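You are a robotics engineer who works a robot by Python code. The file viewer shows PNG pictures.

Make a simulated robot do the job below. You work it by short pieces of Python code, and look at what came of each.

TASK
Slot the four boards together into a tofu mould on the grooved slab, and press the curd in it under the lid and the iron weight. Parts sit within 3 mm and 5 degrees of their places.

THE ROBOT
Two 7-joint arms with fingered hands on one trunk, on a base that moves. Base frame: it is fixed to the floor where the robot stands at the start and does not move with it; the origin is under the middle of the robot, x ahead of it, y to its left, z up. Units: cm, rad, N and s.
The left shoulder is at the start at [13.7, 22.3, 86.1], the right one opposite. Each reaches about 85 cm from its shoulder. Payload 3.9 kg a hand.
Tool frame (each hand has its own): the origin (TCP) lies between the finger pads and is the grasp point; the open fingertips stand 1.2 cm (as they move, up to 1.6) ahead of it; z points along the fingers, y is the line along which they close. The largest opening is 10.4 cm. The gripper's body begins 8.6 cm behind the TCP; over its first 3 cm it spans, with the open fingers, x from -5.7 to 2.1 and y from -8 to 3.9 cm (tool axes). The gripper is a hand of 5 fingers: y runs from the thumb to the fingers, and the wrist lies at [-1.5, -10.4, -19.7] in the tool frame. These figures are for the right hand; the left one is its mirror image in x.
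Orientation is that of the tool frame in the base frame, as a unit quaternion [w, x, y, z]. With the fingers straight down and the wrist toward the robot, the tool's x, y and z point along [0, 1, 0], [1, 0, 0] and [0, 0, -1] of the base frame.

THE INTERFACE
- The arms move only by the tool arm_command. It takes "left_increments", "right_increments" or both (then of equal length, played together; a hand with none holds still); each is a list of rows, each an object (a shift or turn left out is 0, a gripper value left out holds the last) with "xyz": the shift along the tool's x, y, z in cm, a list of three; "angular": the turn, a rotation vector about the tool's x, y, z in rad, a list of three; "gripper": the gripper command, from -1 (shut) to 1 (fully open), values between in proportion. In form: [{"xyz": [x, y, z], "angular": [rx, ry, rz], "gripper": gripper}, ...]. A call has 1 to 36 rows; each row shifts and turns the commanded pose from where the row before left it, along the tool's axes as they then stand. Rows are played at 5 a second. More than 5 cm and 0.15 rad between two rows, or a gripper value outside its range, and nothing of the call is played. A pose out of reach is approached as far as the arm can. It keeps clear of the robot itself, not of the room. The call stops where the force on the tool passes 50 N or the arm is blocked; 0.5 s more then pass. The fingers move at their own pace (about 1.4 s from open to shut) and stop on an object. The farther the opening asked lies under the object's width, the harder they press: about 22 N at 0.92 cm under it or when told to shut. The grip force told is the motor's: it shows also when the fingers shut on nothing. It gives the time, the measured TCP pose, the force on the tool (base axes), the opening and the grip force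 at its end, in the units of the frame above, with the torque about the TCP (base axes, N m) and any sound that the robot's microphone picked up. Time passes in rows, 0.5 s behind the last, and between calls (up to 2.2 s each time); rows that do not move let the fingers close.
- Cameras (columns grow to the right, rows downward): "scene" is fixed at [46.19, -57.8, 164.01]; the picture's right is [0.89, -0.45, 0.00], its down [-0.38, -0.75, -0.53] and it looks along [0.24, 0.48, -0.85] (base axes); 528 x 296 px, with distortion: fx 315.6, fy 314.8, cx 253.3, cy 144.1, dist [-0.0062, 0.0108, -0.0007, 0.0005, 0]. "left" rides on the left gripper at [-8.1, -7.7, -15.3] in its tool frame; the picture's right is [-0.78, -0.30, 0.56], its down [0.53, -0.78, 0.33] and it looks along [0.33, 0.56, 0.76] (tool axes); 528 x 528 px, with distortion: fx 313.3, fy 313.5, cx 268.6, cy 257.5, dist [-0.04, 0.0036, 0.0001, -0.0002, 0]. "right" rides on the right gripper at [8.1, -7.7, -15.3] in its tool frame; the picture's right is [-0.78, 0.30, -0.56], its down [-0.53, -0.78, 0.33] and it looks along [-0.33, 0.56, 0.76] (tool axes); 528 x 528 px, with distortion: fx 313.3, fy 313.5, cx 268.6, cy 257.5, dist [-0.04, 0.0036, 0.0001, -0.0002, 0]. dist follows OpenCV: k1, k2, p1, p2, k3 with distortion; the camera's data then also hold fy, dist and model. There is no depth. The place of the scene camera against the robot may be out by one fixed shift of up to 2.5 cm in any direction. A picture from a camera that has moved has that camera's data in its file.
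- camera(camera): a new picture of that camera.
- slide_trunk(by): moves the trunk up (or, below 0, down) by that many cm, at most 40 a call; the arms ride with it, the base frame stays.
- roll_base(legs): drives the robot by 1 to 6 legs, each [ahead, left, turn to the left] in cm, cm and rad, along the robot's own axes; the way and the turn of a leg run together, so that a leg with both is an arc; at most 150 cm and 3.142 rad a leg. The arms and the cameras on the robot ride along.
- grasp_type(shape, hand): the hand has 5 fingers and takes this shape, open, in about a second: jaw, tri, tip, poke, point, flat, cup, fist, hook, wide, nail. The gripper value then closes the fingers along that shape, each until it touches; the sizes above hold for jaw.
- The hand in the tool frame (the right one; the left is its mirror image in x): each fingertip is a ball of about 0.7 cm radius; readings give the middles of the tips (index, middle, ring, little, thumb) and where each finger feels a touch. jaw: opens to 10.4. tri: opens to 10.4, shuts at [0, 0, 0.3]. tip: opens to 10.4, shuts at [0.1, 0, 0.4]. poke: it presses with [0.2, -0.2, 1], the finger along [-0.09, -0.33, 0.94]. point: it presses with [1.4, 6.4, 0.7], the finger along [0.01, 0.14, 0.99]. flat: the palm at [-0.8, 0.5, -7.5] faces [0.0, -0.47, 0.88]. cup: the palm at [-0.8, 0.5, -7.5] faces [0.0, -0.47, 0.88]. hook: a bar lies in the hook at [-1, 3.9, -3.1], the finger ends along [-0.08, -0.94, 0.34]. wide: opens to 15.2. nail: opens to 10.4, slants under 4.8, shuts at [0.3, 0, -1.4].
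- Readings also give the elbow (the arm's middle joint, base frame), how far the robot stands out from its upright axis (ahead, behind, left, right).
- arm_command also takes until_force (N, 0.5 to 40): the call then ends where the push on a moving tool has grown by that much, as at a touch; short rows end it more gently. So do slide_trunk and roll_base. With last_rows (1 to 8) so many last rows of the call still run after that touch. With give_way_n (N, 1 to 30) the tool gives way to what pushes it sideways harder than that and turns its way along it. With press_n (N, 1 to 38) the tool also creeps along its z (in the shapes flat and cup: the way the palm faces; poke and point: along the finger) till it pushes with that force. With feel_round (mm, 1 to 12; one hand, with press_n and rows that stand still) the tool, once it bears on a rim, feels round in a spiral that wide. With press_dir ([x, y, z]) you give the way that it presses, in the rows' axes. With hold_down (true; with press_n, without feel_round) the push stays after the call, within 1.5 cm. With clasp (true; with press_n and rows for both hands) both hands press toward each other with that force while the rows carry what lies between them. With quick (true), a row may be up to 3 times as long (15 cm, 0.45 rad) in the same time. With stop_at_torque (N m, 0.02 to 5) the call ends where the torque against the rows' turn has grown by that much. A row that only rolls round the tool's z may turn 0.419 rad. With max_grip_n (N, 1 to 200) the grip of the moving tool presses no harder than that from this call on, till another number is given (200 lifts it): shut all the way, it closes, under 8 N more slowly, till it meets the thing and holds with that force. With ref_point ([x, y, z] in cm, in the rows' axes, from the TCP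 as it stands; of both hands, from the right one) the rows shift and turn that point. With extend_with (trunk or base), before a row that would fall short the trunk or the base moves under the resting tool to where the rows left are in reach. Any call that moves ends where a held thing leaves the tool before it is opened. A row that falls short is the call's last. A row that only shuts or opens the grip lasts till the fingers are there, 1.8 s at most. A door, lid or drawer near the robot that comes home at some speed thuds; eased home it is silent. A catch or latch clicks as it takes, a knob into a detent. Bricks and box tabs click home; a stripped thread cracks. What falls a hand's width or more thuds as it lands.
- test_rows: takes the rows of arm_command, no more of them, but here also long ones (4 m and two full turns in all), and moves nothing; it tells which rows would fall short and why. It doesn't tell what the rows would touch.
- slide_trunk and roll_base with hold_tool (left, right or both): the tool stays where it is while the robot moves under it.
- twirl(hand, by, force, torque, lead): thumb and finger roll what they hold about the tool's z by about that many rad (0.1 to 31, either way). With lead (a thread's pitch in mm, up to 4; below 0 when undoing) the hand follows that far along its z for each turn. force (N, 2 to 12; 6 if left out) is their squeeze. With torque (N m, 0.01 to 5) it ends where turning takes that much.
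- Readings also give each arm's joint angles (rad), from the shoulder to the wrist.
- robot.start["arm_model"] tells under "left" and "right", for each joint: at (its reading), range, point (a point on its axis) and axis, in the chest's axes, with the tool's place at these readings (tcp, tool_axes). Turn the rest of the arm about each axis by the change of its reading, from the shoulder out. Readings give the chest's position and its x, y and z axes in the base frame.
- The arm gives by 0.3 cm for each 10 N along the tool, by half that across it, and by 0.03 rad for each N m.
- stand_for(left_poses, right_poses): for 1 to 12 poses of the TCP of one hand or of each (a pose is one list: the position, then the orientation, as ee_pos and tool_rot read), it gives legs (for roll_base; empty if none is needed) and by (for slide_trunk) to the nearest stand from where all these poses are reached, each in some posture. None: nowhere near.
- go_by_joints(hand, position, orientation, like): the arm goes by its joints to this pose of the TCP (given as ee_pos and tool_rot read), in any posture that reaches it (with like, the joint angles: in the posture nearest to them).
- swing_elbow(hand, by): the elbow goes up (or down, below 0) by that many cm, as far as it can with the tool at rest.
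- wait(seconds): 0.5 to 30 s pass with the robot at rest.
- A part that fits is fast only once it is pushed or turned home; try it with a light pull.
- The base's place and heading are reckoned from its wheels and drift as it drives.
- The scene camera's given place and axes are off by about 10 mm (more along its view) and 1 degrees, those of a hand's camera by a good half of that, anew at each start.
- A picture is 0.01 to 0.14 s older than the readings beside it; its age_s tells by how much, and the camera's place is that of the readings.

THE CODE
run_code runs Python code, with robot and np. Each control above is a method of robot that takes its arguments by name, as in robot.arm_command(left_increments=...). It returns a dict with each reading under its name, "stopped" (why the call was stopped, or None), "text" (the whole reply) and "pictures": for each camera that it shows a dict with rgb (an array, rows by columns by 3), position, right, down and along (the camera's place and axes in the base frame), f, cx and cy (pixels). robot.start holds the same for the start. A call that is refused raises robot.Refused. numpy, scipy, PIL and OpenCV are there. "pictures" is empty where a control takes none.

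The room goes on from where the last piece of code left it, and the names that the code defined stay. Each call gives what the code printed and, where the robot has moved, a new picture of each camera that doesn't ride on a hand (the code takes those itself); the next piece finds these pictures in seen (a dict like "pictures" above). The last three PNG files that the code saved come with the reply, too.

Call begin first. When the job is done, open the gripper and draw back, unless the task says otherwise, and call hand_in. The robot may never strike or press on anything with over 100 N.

Request:
begin()

```text
The code runs in /workdir/runs/start0.
time: 0.0
left_ee_pos: [52.8, 4.59, 102.11]
left_tool_rot: [-0.002, 0.708, 0.707, 0.0]
left_force: [-0.6, -0.4, 0.7]
left_ft_torque: [0.0, 0.02, 0.0]
left_grip_width: 10.37
left_grip_force: 0.0
left_shape: jaw
left_fingertips: [[-0.7, 5.81, 0.34], [1.13, 5.92, 0.33], [2.71, 5.92, 0.07], [4.29, 5.74, -1.91], [0.01, -5.86, 0.22]]
left_joint angles: [2.62, 0.311, -1.101, 1.522, 1.473, -2.012, 1.173]
left_elbow: [40.09, 30.67, 103.99]
right_ee_pos: [46.29, -32.39, 104.15]
right_tool_rot: [-0.001, 0.707, 0.707, -0.001]
right_force: [-0.1, 0.4, 0.0]
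right_ft_torque: [-0.04, 0.01, -0.03]
right_grip_width: 10.36
right_grip_force: 0.0
right_shape: jaw
right_fingertips: [[0.61, 5.81, 0.36], [-1.12, 5.88, 0.42], [-2.81, 5.9, 0.02], [-4.33, 5.69, -1.88], [0.02, -5.88, 0.21]]
right_joint angles: [0.557, 2.257, 0.691, 1.672, 2.135, -1.522, 0.501]
right_elbow: [13.15, -46.65, 107.88]
trunk travel left (down, up): [-2.5, 36.6]
robot x, y, heading: [-0.03, 0.14, 0.004]
stands out: [60.5, 46.2, 38.1, 54.9]
chest position: [10.41, -0.13, 87.89]
chest axes: [[0.8898, 0.0006, -0.4564], [0.0, 1.0, 0.0012], [0.4564, -0.0011, 0.8898]]
at 0 s; pictures: scene
```

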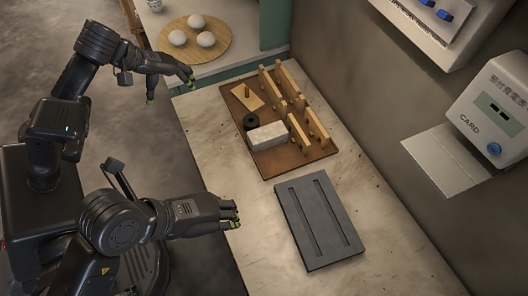

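```python
import numpy as np, cv2
from PIL import Image
print(robot.start.keys())
print(robot.start['arm_model'])
p=robot.start['pictures']['scene']
print({k:v for k,v in p.items() if k!='rgb'})
im=Image.fromarray(p['rgb']).crop((200,40,400,290)).resize((1000,1250),Image.LANCZOS); im.save('s.png')
for c in ['left','right']:
    r=robot.camera(camera=c)
    q=r['pictures'][c]
    print({k:v for k,v in q.items() if k!='rgb'})
    Image.fromarray(q['rgb']).resize((1056,1056),Image.LANCZOS).save(c+'.png')
```

```text
dict_keys(['stopped', 'text', 'time', 'left_ee_pos', 'left_tool_rot', 'left_force', 'left_ft_torque', 'left_grip_width', 'left_grip_force', 'left_shape', 'left_fingertips', 'left_joint angles', 'left_elbow', 'right_ee_pos', 'right_tool_rot', 'right_force', 'right_ft_torque', 'right_grip_width', 'right_grip_force', 'right_shape', 'right_fingertips', 'right_joint angles', 'right_elbow', 'trunk travel left (down, up)', 'robot x, y, heading', 'stands out', 'chest position', 'chest axes', 'pictures', 'arm_model'])
{'left': {'at': [2.61939, 0.31102, -1.10148, 1.52158, 1.47358, -2.01306, 1.17304], 'range': [[-1.15192, 2.96706], [-0.40143, 2.56563], [-2.56563, 2.56563], [0.03491, 2.51327], [-2.86234, 2.86234], [-2.00713, 2.00713], [-3.00197, 3.00197]], 'point': [[3.72, 15.46, -0.05], [3.73, 22.41, -0.05], [8.37, 25.43, 8.07], [18.69, 30.76, 27.94], [17.39, 23.4, 34.41], [12.58, 6.29, 44.74], [17.53, 6.28, 42.35]], 'axis': [[-0.0006, -1.0, 0.0011], [-0.8683, 0.001, 0.4961], [-0.4725, -0.3067, -0.8263], [0.8428, -0.4314, -0.3218], [0.2342, 0.8323, -0.5024], [-0.4004, -0.3883, -0.83], [-0.9009, 0.0012, 0.434]], 'slides': [False, False, False, False, False, False, False], 'tcp': [30.9, 4.76, 31.99], 'tool_axes': [[0.0006, 1.0, -0.0014], [0.8888, 0.0001, 0.4583], [0.4583, -0.0015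, -0.8888]]}, 'right': {'at': [0.55641, 2.25758, 0.6908, 1.6722, 2.13524, -1.52263, 0.50091], 'range': [[-1.15192, 2.96706], [-0.40143, 2.56563], [-2.56563, 2.56563], [0.03491, 2.51327], [-2.86234, 2.86234], [-2.00713, 2.00713], [-3.00197, 3.00197]], 'point': [[3.71, -15.25, -0.01], [3.7, -22.2, 0.0], [0.39, -29.79, 5.28], [-6.55, -46.7, 19.28], [-3.04, -43.5, 27.94], [5.68, -33.62, 43.73], [10.63, -33.62, 41.34]], 'axis': [[-0.0006, -1.0, 0.0011], [-0.8475, -0.0001, -0.5308], [-0.337, -0.7725, 0.5382], [-0.8561, 0.4894, 0.1664], [0.424, 0.4807, 0.7675], [0.2082, -0.8765, 0.434], [0.9008, -0.0011, -0.4343]], 'slides': [False, False, False, False, False, False, False], 'tcp': [24.0, -32.14, 30.97], 'tool_axes': [[0.0005, 1.0, -0.0016], [0.8889, 0.0003, 0.458], [0.458, -0.0016, -0.8889]]}}
{'position': array([ 46.19, -57.8 , 164.01]), 'right': array([ 0.8929, -0.4503,  0.    ]), 'down': array([-0.3806, -0.7546, -0.5345]), 'along': array([ 0.2407,  0.4772, -0.8452]), 'f': 315.6, 'cx': 253.3, 'cy': 144.1, 'fy': 314.8, 'dist': array([-0.0062,  0.0108, -0.0007,  0.0005,  0.    ]), 'model': 'radial', 'age_s': 0.035}
{'position': array([ 45.23,  -3.61, 117.23]), 'right': array([-0.2976, -0.775 , -0.5574]), 'down': array([-0.7755,  0.5368, -0.3322]), 'along': array([ 0.5568,  0.3335, -0.7608]), 'f': 313.3, 'cx': 268.6, 'cy': 257.5, 'fy': 313.5, 'dist': array([-0.04  ,  0.0036,  0.0001, -0.0002,  0.    ]), 'model': 'radial', 'age_s': 0.033}
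{'position': array([ 38.61, -24.26, 119.41]), 'right': array([ 0.2963, -0.7771,  0.5552]), 'down': array([-0.7776, -0.5338, -0.3322]), 'along': array([ 0.5546, -0.3333, -0.7624]), 'f': 313.3, 'cx': 268.6, 'cy': 257.5, 'fy': 313.5, 'dist': array([-0.04  ,  0.0036,  0.0001, -0.0002,  0.    ]), 'model': 'radial', 'age_s': 0.015}
at 0 s; pictures: s.png, left.png, right.png
```

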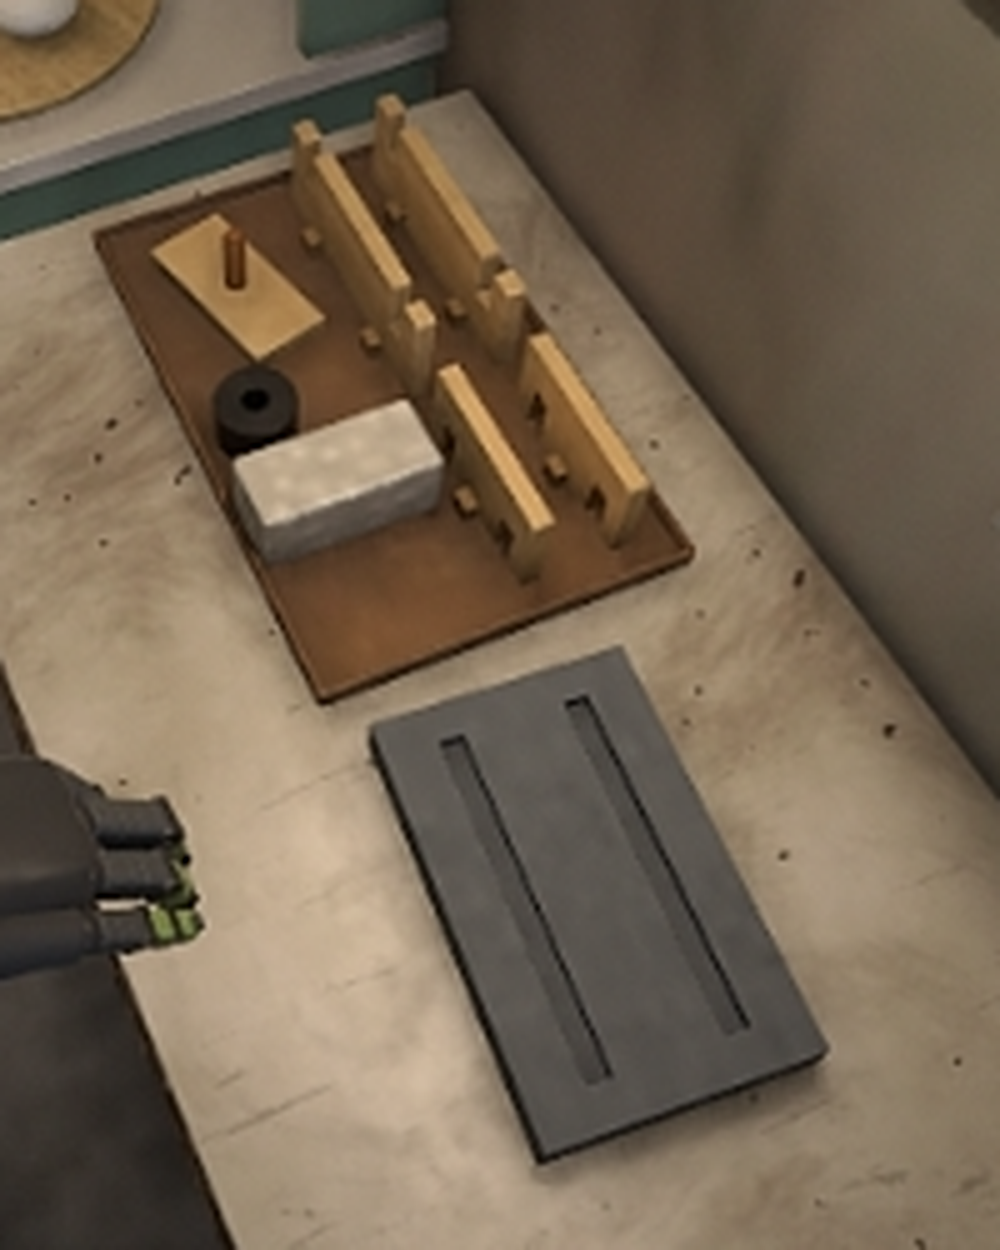

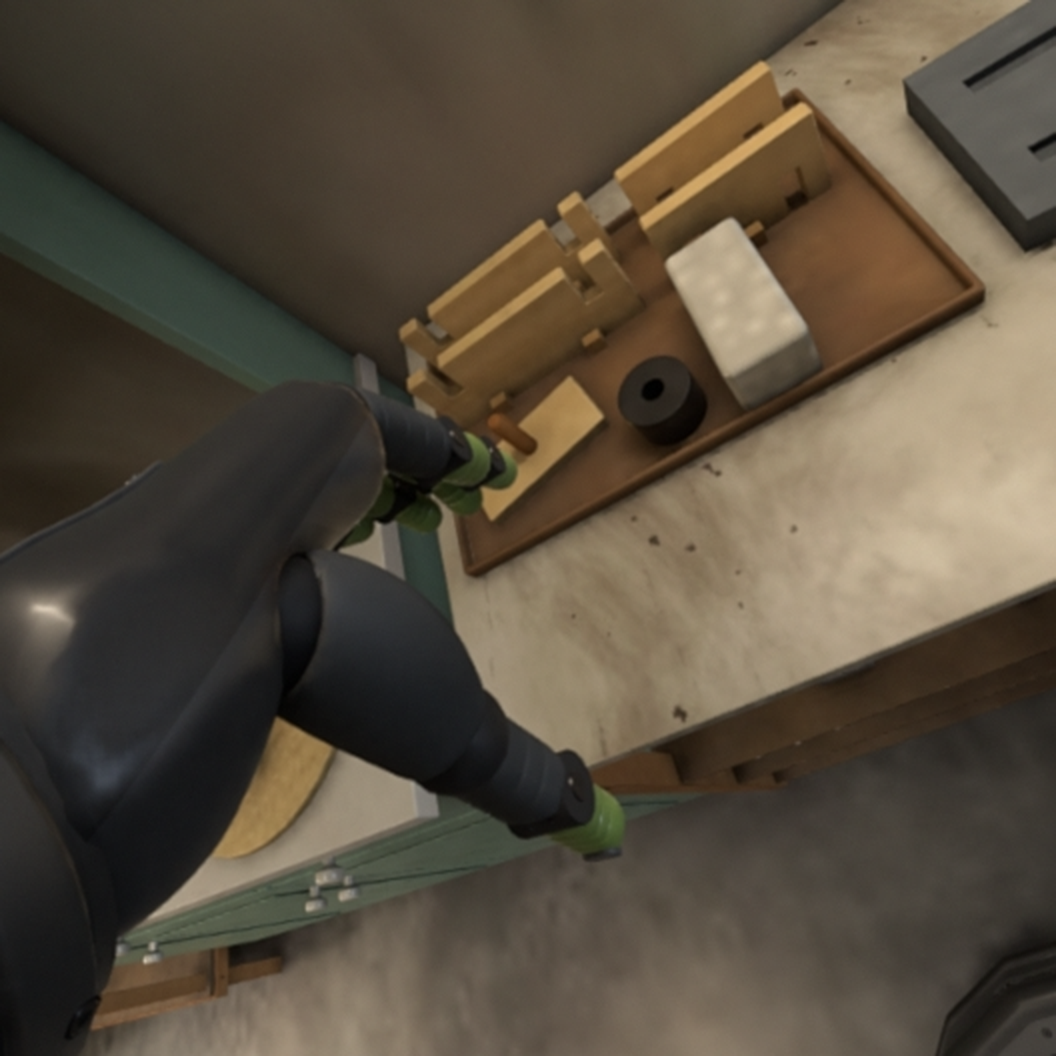

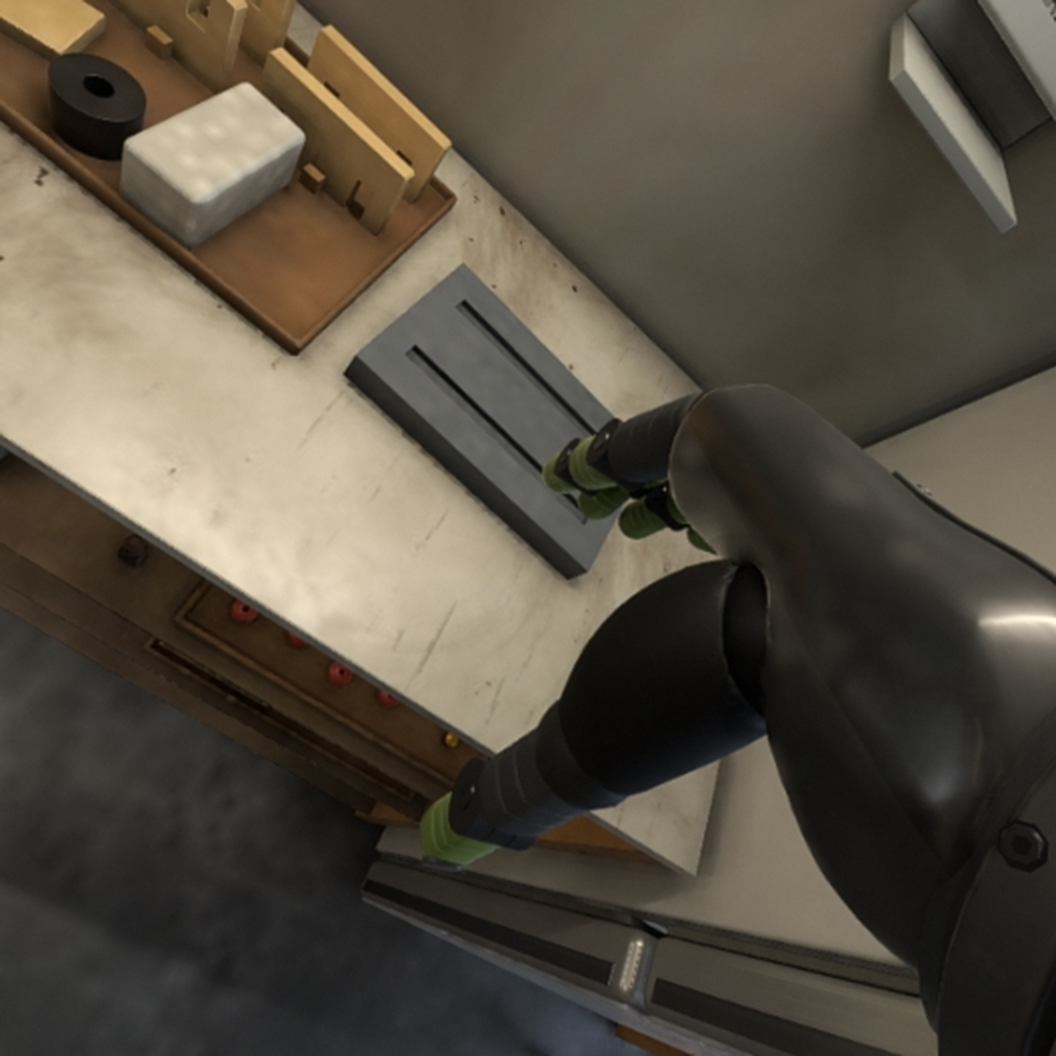

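```python
from scipy.spatial.transform import Rotation as Rot
from scipy.optimize import least_squares
from PIL import ImageDraw
import pickle
np.set_printoptions(precision=3,suppress=True,linewidth=160)
def K(p): return np.array([[p['f'],0,p['cx']],[0,p['fy'],p['cy']],[0,0,1.]])
def Rc(p):
    M=np.array([p['right'],p['down'],p['along']],float)
    u,s,vt=np.linalg.svd(M); return u@vt
def ray(p,uv):
    n=cv2.undistortPoints(np.array([[uv]],float),K(p),np.array(p['dist'],float))[0,0]
    d=Rc(p).T@np.array([n[0],n[1],1.]); return np.array(p['position'],float),d/np.linalg.norm(d)
def proj(p,X):
    X=np.atleast_2d(np.array(X,float))
    Y=(X-p['position'])@Rc(p).T
    o,_=cv2.projectPoints(Y,np.zeros(3),np.zeros(3),K(p),np.array(p['dist'],float))
    return o[:,0,:]
def onz(p,uv,z):
    o,d=ray(p,uv); return o+d*(z-o[2])/d[2]
def tri(obs):
    A=np.zeros((3,3));b=np.zeros(3)
    rs=[ray(p,uv) for p,uv in obs]
    for o,d in rs:
        M=np.eye(3)-np.outer(d,d);A+=M;b+=M@o
    X=np.linalg.solve(A,b)
    return X,np.array([np.linalg.norm(np.cross(X-o,d)) for o,d in rs])
def cam(c): return robot.camera(camera=c)['pictures'][c]
def zoom(p,box,name,sc=None,grid=20,pts=None,lines=None):
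    x0,y0,x1,y1=box
    if sc is None: sc=max(1,int(1100/max(x1-x0,y1-y0)))
    im=Image.fromarray(p['rgb']).crop(box).resize(((x1-x0)*sc,(y1-y0)*sc),Image.BICUBIC)
    d=ImageDraw.Draw(im)
    T=lambda u,v:((u-x0+.5)*sc,(v-y0+.5)*sc)
    if grid:
        for x in range((x0//grid+1)*grid,x1,grid):
            X=T(x,0)[0]; d.line([(X,0),(X,8)],fill=(255,255,0)); d.text((X+2,8),str(x),fill=(255,255,0))
        for y in range((y0//grid+1)*grid,y1,grid):
            Y=T(0,y)[1]; d.line([(0,Y),(8,Y)],fill=(255,255,0)); d.text((10,Y-5),str(y),fill=(255,255,0))
    if pts is not None:
        for u,v in pts:
            a,b=T(u,v); d.ellipse([a-2,b-2,a+2,b+2],fill=(255,0,0))
    if lines is not None:
        for l in lines:
            d.line([T(*q) for q in l],fill=(0,255,255))
    im.save(name); return sc
S0=robot.start['pictures']['scene'];L0=cam('left');R0=cam('right')
s=lambda x,y:(200+x/5-.5,40+y/5-.5)
h=lambda x,y:(x/2-.5,y/2-.5)
pts={'tray_near_right':[(S0,s(322,698)),(L0,h(982,290)),(R0,h(297,347))],
'tray_far_right':[(S0,s(692,550)),(L0,h(797,90)),(R0,h(455,198))],
'tray_near_left':[(S0,s(96,236)),(L0,h(472,570))],
'slab_near_left':[(S0,s(370,730)),(L0,h(1028,220)),(R0,h(357,357))],
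'slab_far_left':[(S0,s(622,647)),(L0,h(904,80)),(R0,h(464,264))],
'slab_near_right':[(S0,s(540,1155)),(R0,h(586,570))],
'weight':[(S0,s(256,400)),(L0,h(653,389)),(R0,h(98,85))],
'peg':[(S0,s(234,236)),(L0,h(495,421))],
'short1R':[(S0,s(545,527)),(L0,h(809,107)),(R0,h(410,175))],
'short2R':[(S0,s(640,490)),(L0,h(765,65)),(R0,h(447,145))],
'short1L':[(S0,s(449,368)),(L0,h(643,221)),(R0,h(274,52))],
'short2L':[(S0,s(538,338)),(L0,h(619,176)),(R0,h(328,29))],
'long1L':[(S0,s(304,124)),(L0,h(412,377))],
'long2L':[(S0,s(388,98)),(L0,h(404,328))],
'long1R':[(S0,s(424,328)),(L0,h(599,244))],
'curdNR':[(S0,s(266,527)),(L0,h(807,330)),(R0,h(198,203))],
'curdFL':[(S0,s(406,400)),(L0,h(666,262)),(R0,h(246,83))],
}
for k,v in pts.items(): print(k,*tri(v))
```

```text
tray_near_right [ 69.031 -20.03   76.945] [1.457 0.367 1.292]
tray_far_right [ 94.331 -22.322  78.262] [1.003 0.212 0.896]
tray_near_left [70.853 18.681 79.742] [1.32 1.32]
slab_near_left [ 70.275 -23.93   78.616] [1.475 0.436 1.212]
slab_far_left [ 86.112 -26.5    79.299] [1.115 0.283 0.942]
slab_near_right [ 66.685 -49.425  77.032] [0.831 0.831]
weight [74.044 -0.5   81.665] [1.728 0.729 1.028]
peg [77.86  10.164 84.418] [1.216 1.216]
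short1R [ 84.272 -19.094  84.319] [1.353 0.335 1.076]
short2R [ 90.773 -19.578  84.461] [1.28  0.426 0.911]
short1L [84.866 -6.334 84.935] [1.38  0.646 0.826]
short2L [91.104 -7.069 85.15 ] [1.277 0.534 0.754]
long1L [85.35  14.7   87.222] [0.943 0.943]
long2L [91.806 14.35  87.056] [0.838 0.838]
long1R [85.141 -3.269 85.166] [1.203 1.203]
curdNR [ 70.105 -10.196  82.386] [1.65  0.579 1.127]
curdFL [82.099 -6.061 83.026] [1.472 0.6   0.905]
at 0 s; pictures: none, as the robot has not moved
```

```python
for nm,p,uv in [('edgeL',L0,h(1050,585)),('edgeL2',L0,h(620,758)),('edgeR',R0,h(5,437)),('edgeR2',R0,h(490,750)),('wallR',R0,h(690,385)),('wallR',R0,h(460,152)),('wallL',L0,h(835,5)),('cornerR',R0,h(697,873))]:
    print(nm,onz(p,uv,76.5))
print(onz(L0,h(945,1020),25),onz(L0,h(1000,960),25),onz(L0,h(945,1020),15))
def q_of(R): 
    q=Rot.from_matrix(R).as_quat(); return [float(q[3]),float(q[0]),float(q[1]),float(q[2])]
def R_of(q): return Rot.from_quat([q[1],q[2],q[3],q[0]]).as_matrix()
RD=np.array([[0,1,0],[1,0,0],[0,0,-1.]]).T
def Rz(a): return Rot.from_euler('z',a,degrees=True).as_matrix()
def Ry(a): return Rot.from_euler('y',a,degrees=True).as_matrix()
def Rx(a): return Rot.from_euler('x',a,degrees=True).as_matrix()
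def pose(p,R): return [float(v) for v in p]+q_of(R)
tests={'long far':[pose([91.5,5,83],RD),pose([91.5,5,96],RD)],
'groove':[pose([80,-38,85],Rz(-9)@RD),pose([80,-38,96],Rz(-9)@RD)],
'short':[pose([91,-13,83],RD),pose([91,-13,96],RD)],
'short place +':[pose([76,-44,86],Rz(81)@RD),pose([78,-32,96],Rz(81)@RD)],
'short place -':[pose([76,-44,86],Rz(-99)@RD),pose([78,-32,96],Rz(-99)@RD)],
'curd+':[pose([76,-7,82],Rz(90)@RD)],
}
for k,v in tests.items():
    print(k,'R',robot.stand_for(right_poses=v)['text'])
    print(k,'L',robot.stand_for(left_poses=v)['text'])
```

```text
edgeL [ 52.278 -11.864  76.5  ]
edgeL2 [54.378 15.003 76.5  ]
edgeR [52.702 -9.427 76.5  ]
edgeR2 [ 49.674 -46.109  76.5  ]
wallR [ 99.386 -55.838  76.5  ]
wallR [104.284 -18.914  76.5  ]
wallL [102.81  -30.663  76.5  ]
cornerR [ 48.191 -68.783  76.5  ]
[26.006 13.208 25.   ] [29.507  5.005 25.   ] [23.922 15.031 15.   ]
long far R legs: [[22.5, 15.0, 0.0], [0.0, 0.0, 0.262]]
by: 0.0
long far L legs: [[22.5, -7.5, 0.0], [0.0, 0.0, -0.262]]
by: 0.0
groove R legs: [[15.0, -7.5, 0.0]]
by: 0.0
groove L legs: [[22.5, -30.0, 0.0]]
by: 10.0
short R legs: [[22.5, 0.0, 0.0], [0.0, 0.0, 0.262]]
by: 0.0
short L legs: [[22.5, -15.0, 0.0], [0.0, 0.0, -0.262]]
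by: 0.0
short place + R legs: [[22.5, -15.0, 0.0]]
by: 10.0
short place + L legs: [[22.5, -30.0, 0.0], [0.0, 0.0, -0.524]]
by: 10.0
short place - R legs: [[22.5, 0.0, 0.0]]
by: 10.0
short place - L legs: [[22.5, -30.0, 0.0], [0.0, 0.0, -0.262]]
by: 0.0
curd+ R legs: [[22.5, 0.0, 0.0]]
by: 0.0
curd+ L legs: [[22.5, -15.0, 0.0]]
by: 0.0
at 0 s; pictures: scene
```

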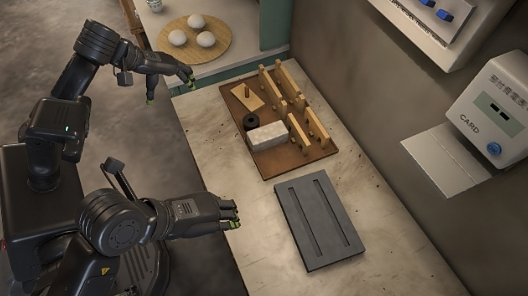

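```python
r=robot.slide_trunk(by=10)
print(r['text'])
AM=robot.start['arm_model']
def fk_chest(side,q,allp=False):
    m=AM[side]; R=np.eye(3); t=np.zeros(3); P=[]
    for i in range(7):
        a=np.array(m['axis'][i]);a=a/np.linalg.norm(a);p=np.array(m['point'][i])
        P.append(R@p+t)
        Ri=Rot.from_rotvec(a*(q[i]-m['at'][i])).as_matrix()
        t=t+R@(p-Ri@p); R=R@Ri
    T=np.array(m['tool_axes']).T
    if allp: return R@np.array(m['tcp'])+t,R@T,np.array(P)
    return R@np.array(m['tcp'])+t,R@T
def chest(r): return np.array(r['chest position']),np.array(r['chest axes']).T
cp,cR=chest(r)
for sd in ['left','right']:
    p,R=fk_chest(sd,r[sd+'_joint angles']); print(cp+cR@p, r[sd+'_ee_pos'],q_of(cR@R))
```

```text
time: 1.8
left_ee_pos: [53.05, 4.59, 111.72]
left_tool_rot: [-0.001, 0.708, 0.707, -0.001]
left_force: [0.4, 0.4, 0.7]
left_ft_torque: [-0.01, 0.05, -0.01]
left_grip_width: 10.37
left_grip_force: 0.0
left_shape: jaw
left_fingertips: [[-0.7, 5.81, 0.34], [1.13, 5.92, 0.33], [2.71, 5.92, 0.07], [4.29, 5.74, -1.91], [0.01, -5.86, 0.22]]
left_joint angles: [2.22, 0.264, -1.016, 1.45, 1.244, -2.009, 1.047]
left_elbow: [37.27, 29.42, 112.71]
right_ee_pos: [46.53, -32.45, 114.03]
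right_tool_rot: [-0.001, 0.707, 0.708, -0.002]
right_force: [0.0, -0.5, -1.0]
right_ft_torque: [-0.02, 0.04, -0.03]
right_grip_width: 10.36
right_grip_force: 0.0
right_shape: jaw
right_fingertips: [[0.61, 5.81, 0.36], [-1.12, 5.88, 0.42], [-2.81, 5.9, 0.02], [-4.33, 5.69, -1.88], [0.02, -5.88, 0.21]]
right_joint angles: [0.208, 2.3, 0.635, 1.646, 2.107, -1.361, 0.476]
right_elbow: [10.76, -46.22, 122.1]
trunk travel left (down, up): [-12.5, 26.6]
robot x, y, heading: [-0.02, 0.14, 0.004]
stands out: [60.6, 43.9, 36.7, 54.0]
chest position: [4.63, -0.05, 100.23]
chest axes: [[0.9678, 0.0004, -0.2517], [0.0, 1.0, 0.0014], [0.2517, -0.0013, 0.9678]]
[ 52.856   4.794 112.067] [53.05, 4.59, 111.72] [0.0005306816342698801, 0.706439308811396, 0.7077734166359723, -0.00010975665154880547]
[ 46.187 -32.233 114.299] [46.53, -32.45, 114.03] [0.0005115469589378688, 0.7066924920532089, 0.7075203389146933, -0.0006557570979555086]
at 2 s; pictures: scene
```

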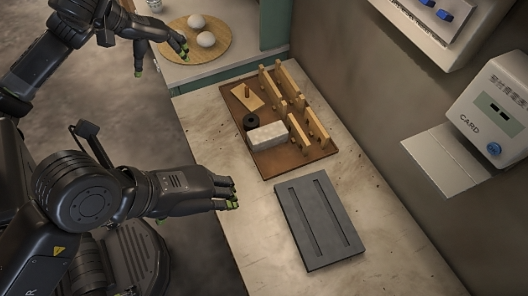

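```python
import time
def rotm(a,t):
    x,y,z=a;c=np.cos(t);s_=np.sin(t);C=1-c
    return np.array([[c+x*x*C,x*y*C-z*s_,x*z*C+y*s_],[y*x*C+z*s_,c+y*y*C,y*z*C-x*s_],[z*x*C-y*s_,z*y*C+x*s_,c+z*z*C]])
MM={sd:dict(a=np.array([np.array(a)/np.linalg.norm(a) for a in AM[sd]['axis']]),p=np.array(AM[sd]['point']),at=np.array(AM[sd]['at']),rng=np.array(AM[sd]['range']),tcp=np.array(AM[sd]['tcp']),T=np.array(AM[sd]['tool_axes']).T) for sd in AM}
def fkj(sd,q):
    m=MM[sd];R=np.eye(3);t=np.zeros(3);P=[];A=[]
    for i in range(7):
        a=m['a'][i];p=m['p'][i];P.append(R@p+t);A.append(R@a)
        Ri=rotm(a,q[i]-m['at'][i]);t=t+R@(p-Ri@p);R=R@Ri
    x=R@m['tcp']+t;P=np.array(P);A=np.array(A)
    J=np.vstack([np.cross(A,x-P).T/20,A.T])
    return x,R@m['T'],J,P
def ik(sd,p,R,cp,cR,q0,it=60):
    m=MM[sd];lo,hi=m['rng'].T
    p=cR.T@(np.array(p)-cp);R=cR.T@R;q=np.array(q0,float)
    for k in range(it):
        x,Rr,J,P=fkj(sd,q)
        e=np.r_[(p-x)/20,Rot.from_matrix(R@Rr.T).as_rotvec()]
        Jp=J.T@np.linalg.inv(J@J.T+1e-3*np.eye(6))
        g=np.exp(-(q-lo)/.2)-np.exp(-(hi-q)/.2)
        dq=Jp@e+((np.eye(7)-Jp@J)@g*.15 if k<it-8 else 0)
        n=np.abs(dq).max()
        if n>.3:dq*=.3/n
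        q=np.clip(q+dq,lo,hi)
    x,Rr,J,P=fkj(sd,q)
    err=np.linalg.norm(p-x)+20*Rot.from_matrix(R@Rr.T).magnitude()
    return q,err,np.minimum(q-lo,hi-q).min(),cp+cR@P[3]
CH={0:(np.array([10.41,-.13,87.89]),27.15),10:(np.array([4.63,-.05,100.23]),14.6),5:(np.array([7.8,-.1,94.2]),21)}
def stand(tr,dx,dy,th):
    c,pit=CH[tr]; return Rz(th)@c+[dx,dy,0],Rz(th)@Ry(pit)
need={'longfar':([91.5,5,83],-3),'longfarUp':([91.5,5,95],-3),'groove':([73,-38,85],-9),'groove2':([80,-38,95],-9),
'short':([91,-13,83],-3),'sp+':([76,-44,86],81),'sp+2':([78,-32,96],81),'sp-':([76,-44,86],-99),'sp-2':([78,-32,96],-99),'curd+':([76,-7,82],90),'curd-':([76,-7,82],-90),'lid':([78,10,82],10)}
qr=np.array(r['right_joint angles'])
t0=time.time()
for st in [(0,18,0,0),(10,18,0,0),(5,18,0,0),(5,18,8,0),(5,18,-8,0)]:
    cp,cR=stand(*st); out=[]
    for k,(p,yaw) in need.items():
        best=None
        for q0 in [qr,[1.5,1.2,0,1.2,1.5,-1.3,0],[2,.5,-1,1.2,1.5,-1.3,0],[2,.5,1,1.2,-1.5,1.3,0]]:
            q,e,mg,el=ik('right',p,Rz(yaw)@RD,cp,cR,q0,40)
            sc=mg if e<.3 else -e
            if best is None or sc>best: best=sc
        out.append(f'{k}:{best:.2f}')
    print(st,' '.join(out))
print(time.time()-t0)
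```

```text
(0, 18, 0, 0) longfar:0.36 longfarUp:0.13 groove:0.55 groove2:0.32 short:0.48 sp+:0.25 sp+2:0.20 sp-:0.13 sp-2:-1.66 curd+:0.48 curd-:0.11 lid:0.44
(10, 18, 0, 0) longfar:0.27 longfarUp:0.14 groove:0.61 groove2:0.53 short:0.73 sp+:0.24 sp+2:0.26 sp-:0.14 sp-2:0.11 curd+:0.63 curd-:0.19 lid:0.46
(5, 18, 0, 0) longfar:0.35 longfarUp:0.20 groove:0.54 groove2:0.39 short:0.60 sp+:0.37 sp+2:0.24 sp-:0.15 sp-2:0.05 curd+:0.56 curd-:0.18 lid:0.47
(5, 18, 8, 0) longfar:0.59 longfarUp:0.48 groove:0.69 groove2:0.42 short:0.63 sp+:0.06 sp+2:0.18 sp-:0.29 sp-2:0.07 curd+:0.49 curd-:0.20 lid:0.51
(5, 18, -8, 0) longfar:-2.42 longfarUp:-12.33 groove:0.43 groove2:0.37 short:0.58 sp+:0.39 sp+2:0.28 sp-:0.12 sp-2:0.04 curd+:0.62 curd-:0.11 lid:0.22
3.553816795349121
at 2 s; pictures: none, as the robot has not moved
```

```python
L1=cam('left');R1=cam('right');S1=cam('scene')
zoom(L1,(0,0,528,528),'left.png',2,50);zoom(R1,(0,0,528,528),'right.png',2,50);zoom(S1,(0,100,300,296),'s.png',4,20)
```

```text
at 2 s; pictures: left.png, right.png, s.png
```

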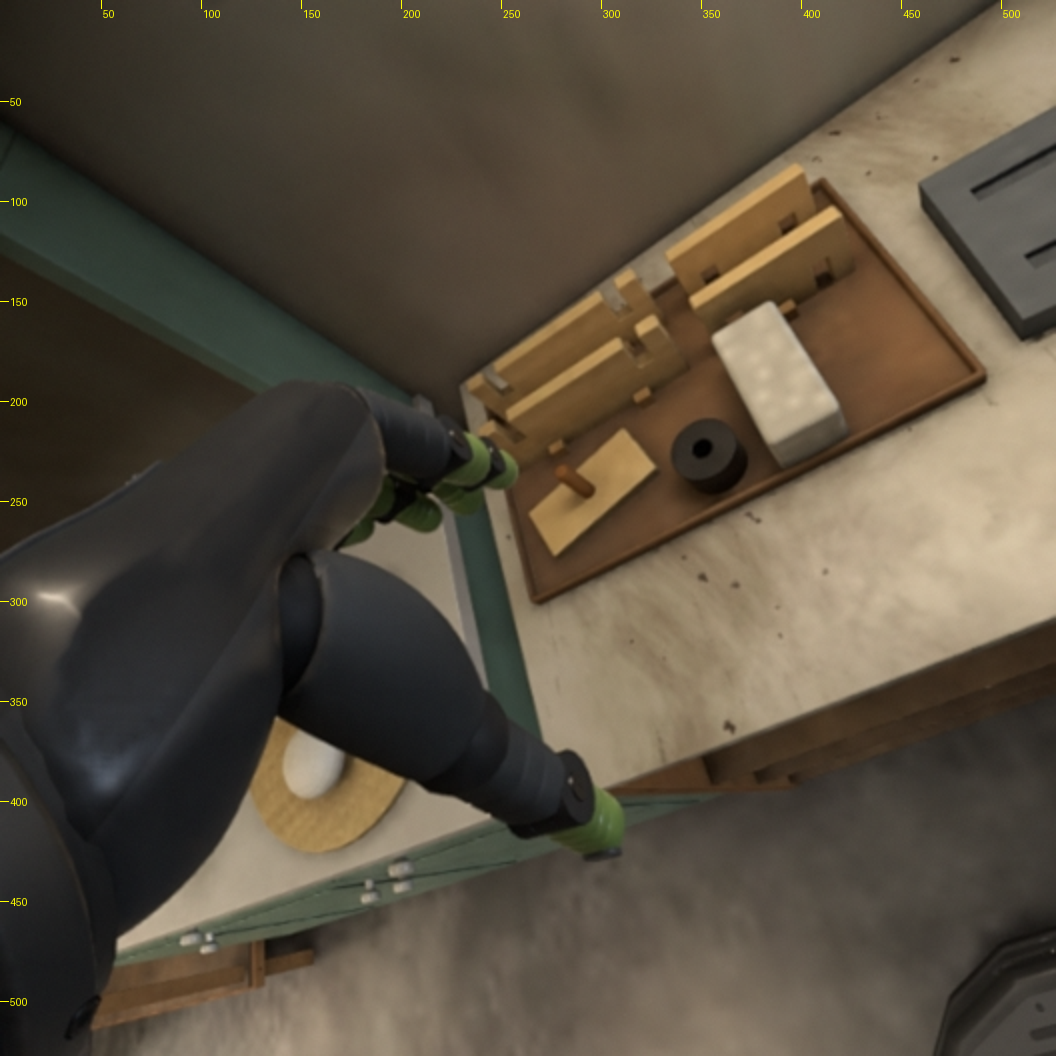

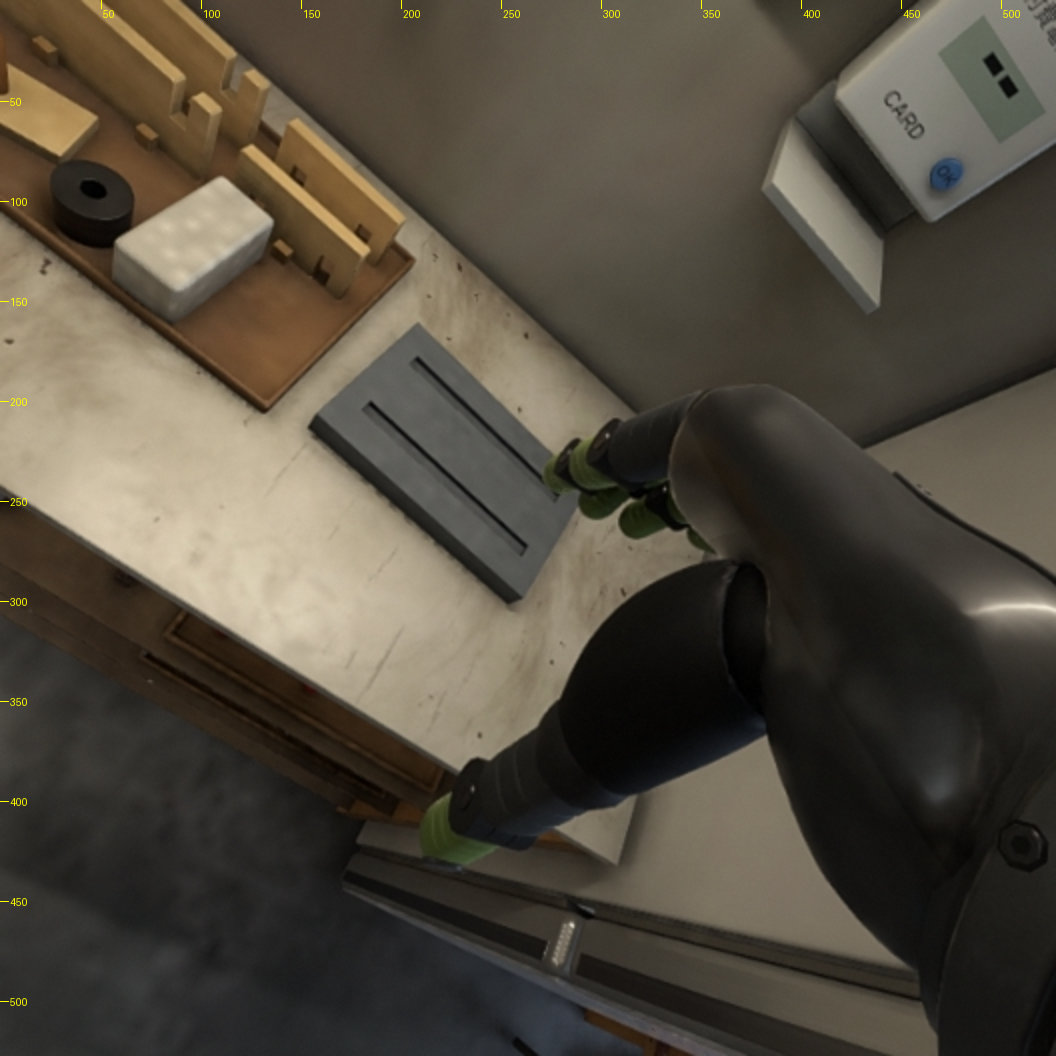

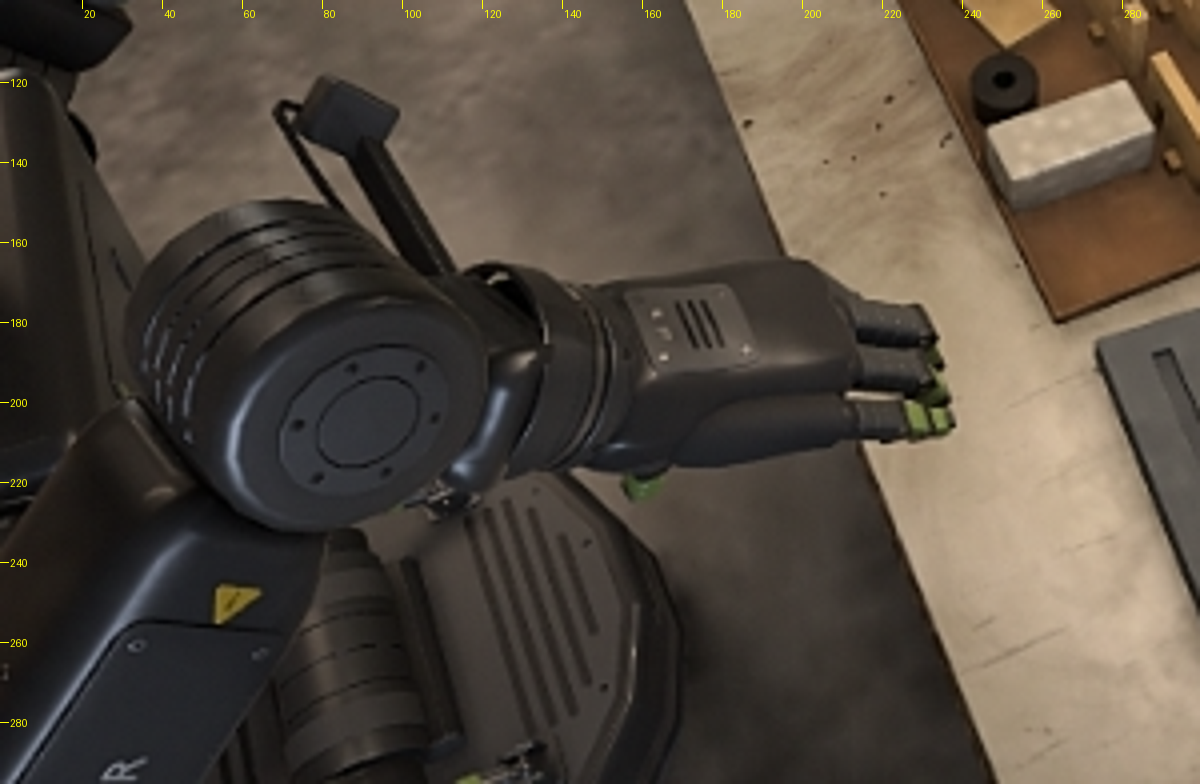

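```python
for z in (5,15,25):
    print(z,'scene',[onz(S1,uv,z) for uv in [(170,255),(170,275),(163,238),(142,218)]],'left',[onz(L1,uv,z) for uv in [(473,498),(500,474),(525,466)]])
print('leg', onz(L1,(397,392),0), onz(L0,(390,392),0),'cab',onz(L1,(357,398),0),onz(R1,(168,404),0))
print(tri([(R0,h(98,85)),(R1,h(93,189)),(L0,h(653,389)),(L1,h(703,448))]))
print(tri([(R0,h(297,347)),(R1,h(265,407)),(L0,h(982,290)),(L1,h(984,373))]))
print(tri([(R0,h(697,873)),(R1,h(618,864))]))
print(tri([(L0,h(680,713)),(L1,h(729,726))]))
```

```text
5 scene [array([26.231, -7.053,  5.   ]), array([ 23.247, -15.828,   5.   ]), array([25.784,  2.453,  5.   ]), array([19.29, 17.34,  5.  ])] left [array([21.98 , 16.971,  5.   ]), array([25.381,  7.029,  5.   ]), array([25.369,  0.111,  5.   ])]
15 scene [array([ 27.486, -10.244,  15.   ]), array([ 24.69 , -18.468,  15.   ]), array([27.067, -1.337, 15.   ]), array([20.982, 12.615, 15.   ])] left [array([23.903, 15.302, 15.   ]), array([27.026,  6.174, 15.   ]), array([27.014, -0.178, 15.   ])]
25 scene [array([ 28.741, -13.436,  25.   ]), array([ 26.133, -21.107,  25.   ]), array([28.35 , -5.126, 25.   ]), array([22.673,  7.889, 25.   ])] left [array([25.826, 13.632, 25.   ]), array([28.67 ,  5.319, 25.   ]), array([28.66 , -0.466, 25.   ])]
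leg [55.658 23.983  0.   ] [55.932 23.755  0.   ] cab [59.202 38.841  0.   ] [ 49.048 -64.151   0.   ]
(array([74.087,  0.138, 82.479]), array([0.02 , 0.061, 0.171, 0.169]))
(array([ 68.218, -19.121,  79.101]), array([0.043, 0.013, 0.158, 0.165]))
(array([ 48.203, -69.216,  76.103]), array([0.079, 0.079]))
(array([55.429, 10.259, 75.332]), array([0.124, 0.124]))
at 2 s; pictures: none, as the robot has not moved
```

```python
r=robot.roll_base(legs=[[18.5,2,0]]); print(r['stopped'],r['robot x, y, heading'])
r=robot.slide_trunk(by=-5); print(r['text'])
L2=cam('left');R2=cam('right')
zoom(L2,(0,0,528,528),'left.png',2,50);zoom(R2,(0,0,528,528),'right.png',2,50)
```

```text
None [18.49, 1.91, 0.005]
time: 5.4
left_ee_pos: [71.15, 6.52, 107.24]
left_tool_rot: [0.001, 0.707, 0.707, 0.002]
left_force: [-0.2, 0.1, 1.4]
left_ft_torque: [0.01, -0.02, -0.02]
left_grip_width: 10.37
left_grip_force: 0.0
left_shape: jaw
left_fingertips: [[-0.7, 5.81, 0.34], [1.13, 5.92, 0.33], [2.71, 5.92, 0.07], [4.29, 5.74, -1.91], [0.01, -5.86, 0.22]]
left_joint angles: [2.391, 0.288, -1.051, 1.504, 1.344, -2.016, 1.119]
left_elbow: [57.03, 31.92, 108.57]
right_ee_pos: [64.63, -30.39, 109.35]
right_tool_rot: [0.003, 0.707, 0.707, 0.001]
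right_force: [0.4, 0.3, 0.1]
right_ft_torque: [-0.02, -0.01, -0.01]
right_grip_width: 10.36
right_grip_force: 0.0
right_shape: jaw
right_fingertips: [[0.61, 5.81, 0.36], [-1.12, 5.88, 0.42], [-2.81, 5.9, 0.02], [-4.33, 5.69, -1.88], [0.02, -5.88, 0.21]]
right_joint angles: [0.368, 2.264, 0.668, 1.679, 2.103, -1.436, 0.501]
right_elbow: [30.47, -44.16, 114.97]
trunk travel left (down, up): [-7.5, 31.6]
robot x, y, heading: [18.48, 1.91, 0.004]
stands out: [60.3, 45.2, 37.4, 54.8]
chest position: [25.67, 1.93, 94.45]
chest axes: [[0.9391, -0.0004, -0.3437], [0.0009, 1.0, 0.0012], [0.3437, -0.0014, 0.9391]]
at 5 s; pictures: scene, left.png, right.png
```

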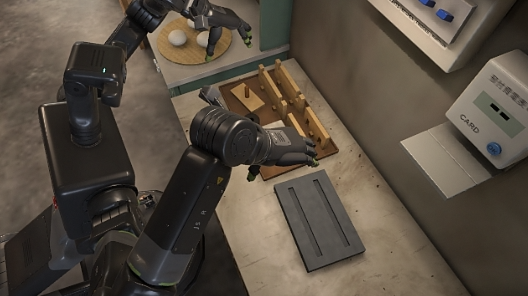

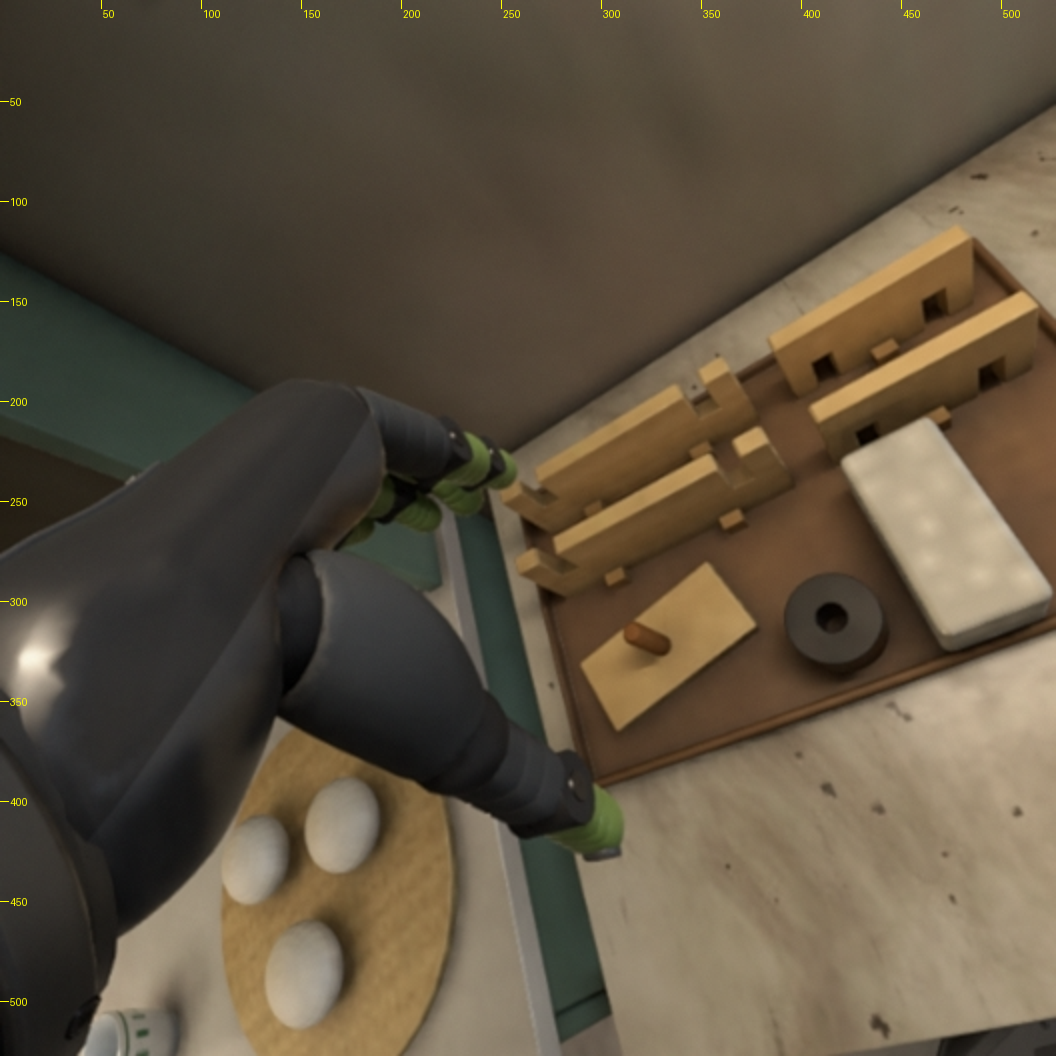

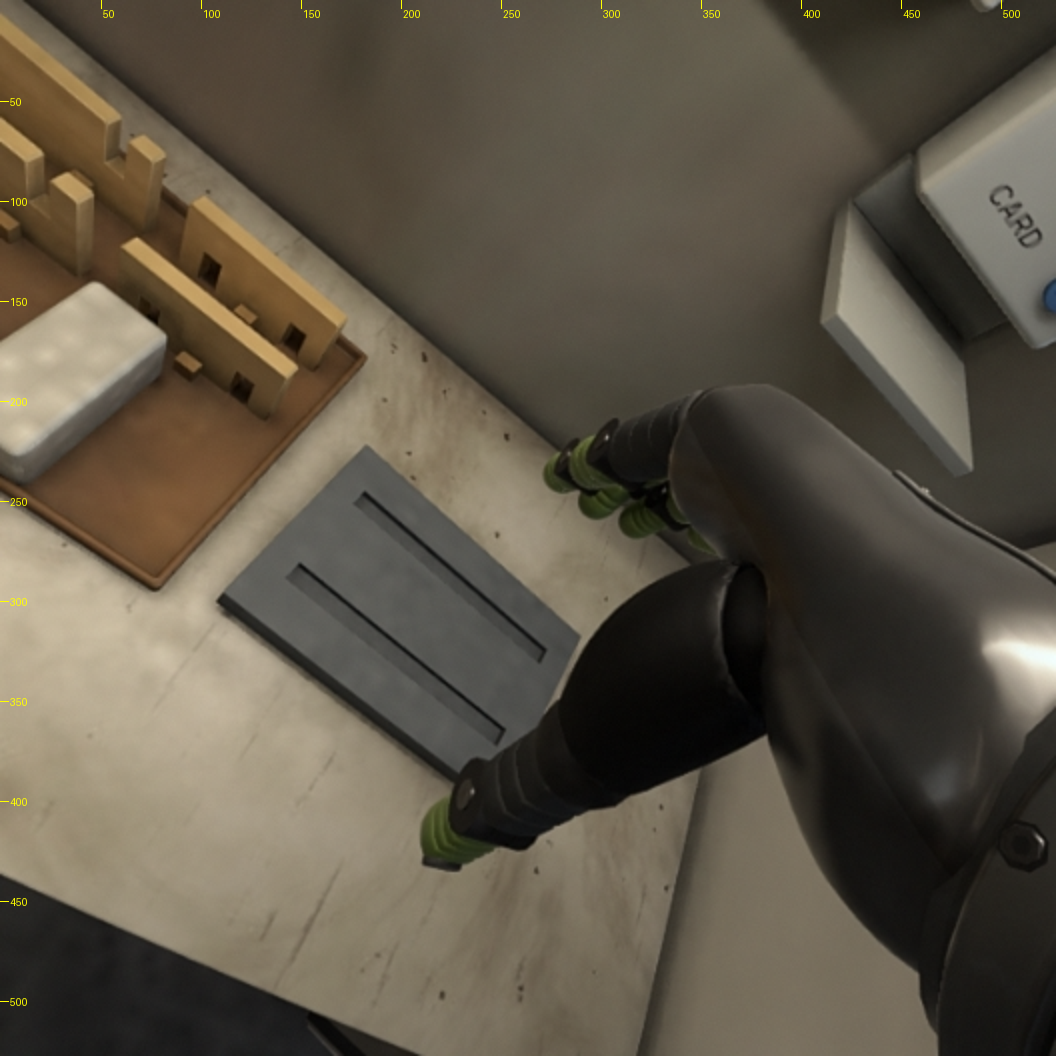

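```python
ST={'r':r}
def upd(r): ST['r']=r; return r
def cur(sd): r=ST['r']; return np.array(r[sd+'_ee_pos'],float),R_of(r[sd+'_tool_rot'])
def rows_between(p0,R0,p1,R1,step=2.5,astep=.1,n=None,ease=False):
    rv=Rot.from_matrix(R0.T@R1).as_rotvec(); d=np.array(p1,float)-p0
    if n is None: n=int(max(1,np.ceil(np.linalg.norm(d)/step),np.ceil(np.linalg.norm(rv)/astep)))
    if ease and n>=2:
        w=np.r_[.3,.7,np.ones(n-1),.7,.3]; w=w/w.sum()
    else: w=np.ones(n)/n
    rows=[];R=R0.copy()
    for f in w:
        rows.append({'xyz':[float(v) for v in R.T@(d*f)],'angular':[float(v) for v in rv*f]})
        R=R@Rot.from_rotvec(rv*f).as_matrix()
    return rows
def brief(r,sd):
    p,R=np.array(r[sd+'_ee_pos']),R_of(r[sd+'_tool_rot'])
    e=Rot.from_matrix(R@RD.T).as_euler('ZYX',degrees=True)
    return f"{sd} t={r['time']} p={p} ypr={e.round(2)} F={r[sd+'_force']} T={r[sd+'_ft_torque']} w={r[sd+'_grip_width']} gf={r[sd+'_grip_force']} stop={r['stopped']}"
def arm(sd,rows,**kw):
    return upd(robot.arm_command(**{sd+'_increments':rows},**kw))
def test(sd,p1,R1):
    p0,R0=cur(sd); rows=rows_between(p0,R0,p1,R1,4,.14)
    return robot.test_rows(**{sd+'_increments':rows[:36]})['text']
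def move(sd,p1,R1=None,step=2.5,astep=.1,grip=None,v=True,ease=True,**kw):
    p0,R0=cur(sd)
    if R1 is None: R1=R0
    rows=rows_between(p0,R0,p1,R1,step,astep,ease=ease)
    if grip is not None: rows[0]['gripper']=grip
    for i in range(0,len(rows),36):
        r=arm(sd,rows[i:i+36],**kw)
        if r['stopped']: break
    if v: print(brief(r,sd),'err',(np.array(p1)-cur(sd)[0]).round(2))
    return r
PICS={}
def snap(name,sd):
    r=robot.camera(camera=sd); p=dict(r['pictures'][sd]); p['side']=sd
    rr=ST['r']; p['rd']={k:v for k,v in rr.items() if k not in('pictures','text')}
    PICS[name]=p; return p
def sheet(names,fn='sheet.png',cols=2,sc=1):
    ims=[PICS[n]['rgb'] for n in names]
    while len(ims)%cols: ims.append(np.zeros_like(ims[0]))
    A=np.vstack([np.hstack(ims[i:i+cols]) for i in range(0,len(ims),cols)])
    im=Image.fromarray(A); im=im.resize((int(im.width*sc),int(im.height*sc)),Image.BICUBIC); im.save(fn)
snap('L2','left');snap('R2','right')
print(robot.camera(camera='left').keys())
print(test('left',[76,6,100],Rz(-25)@RD))
print(test('left',[72,0,100],Rz(-10)@RD))
print(test('left',[58,28,106],Rz(-30)@RD))
```

```text
dict_keys(['stopped', 'text', 'taken', 'pictures'])
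every row is in reach
left fingertips at the last pose, as now bent (base frame): [[81.2, 3.1, 99.6], [82.0, 4.6, 99.5], [82.8, 6.1, 99.9], [83.2, 7.6, 101.8], [70.8, 8.6, 99.7]]
every row is in reach
left fingertips at the last pose, as now bent (base frame): [[77.8, -1.5, 99.6], [78.2, 0.2, 99.5], [78.6, 1.8, 99.9], [78.5, 3.4, 101.8], [66.4, 1.2, 99.7]]
every row is in reach
left fingertips at the last pose, as now bent (base frame): [[62.9, 24.7, 105.5], [63.9, 26.2, 105.4], [64.8, 27.6, 105.8], [65.3, 29.0, 107.7], [53.1, 31.1, 105.6]]
at 5 s; pictures: scene
```

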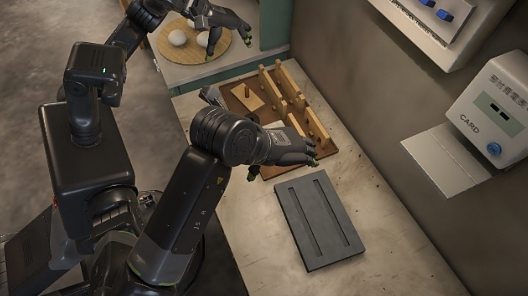

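```python
print('egg',tri([(L1,h(313,765)),(L2,h(304,975))]))
print('shelf tip',tri([(R1,h(872,312)),(R2,h(960,476))]),tri([(R1,h(764,187)),(R2,h(822,321))]),tri([(R1,h(838,97)),(R2,h(918,185))]))
print('counter edge',tri([(L1,h(410,398)),(L0,h(358,357))]))
move('left',[76,6,100],Rz(-25)@RD);snap('L3','left')
move('left',[74,2,101],Rz(-3)@RD);snap('L4','left')
move('left',[70,4,100],Rz(-50)@RD);snap('L5','left')
sheet(['L2','L3','L4','L5'])
```

```text
egg (array([68.14 , 50.805, 82.012]), array([0.037, 0.037]))
shelf tip (array([ 86.84 , -52.928, 111.758]), array([0.145, 0.145])) (array([ 88.101, -39.589, 111.612]), array([0.161, 0.161])) (array([ 99.313, -41.441, 116.364]), array([0.063, 0.063]))
counter edge (array([110.17 ,  29.496,  77.384]), array([0.548, 0.548]))
left t=8.2 p=[76.27  6.03 99.87] ypr=[-25.     0.16  -0.04] F=[0.7, -0.5, -0.1] T=[0.03, -0.01, -0.03] w=10.37 gf=0.1 stop=None err [-0.27 -0.03  0.13]
left t=10.7 p=[ 73.97   1.95 101.05] ypr=[-3.    0.32 -0.01] F=[-0.1, 0.9, 0.0] T=[0.0, -0.01, 0.02] w=10.37 gf=0.0 stop=None err [ 0.03  0.05 -0.05]
left t=14.4 p=[69.94  4.18 99.93] ypr=[-50.01  -0.33   0.24] F=[-0.7, 1.1, 0.1] T=[0.0, 0.0, -0.01] w=10.37 gf=0.0 stop=None err [ 0.06 -0.18  0.07]
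at 14 s; pictures: scene, sheet.png
```

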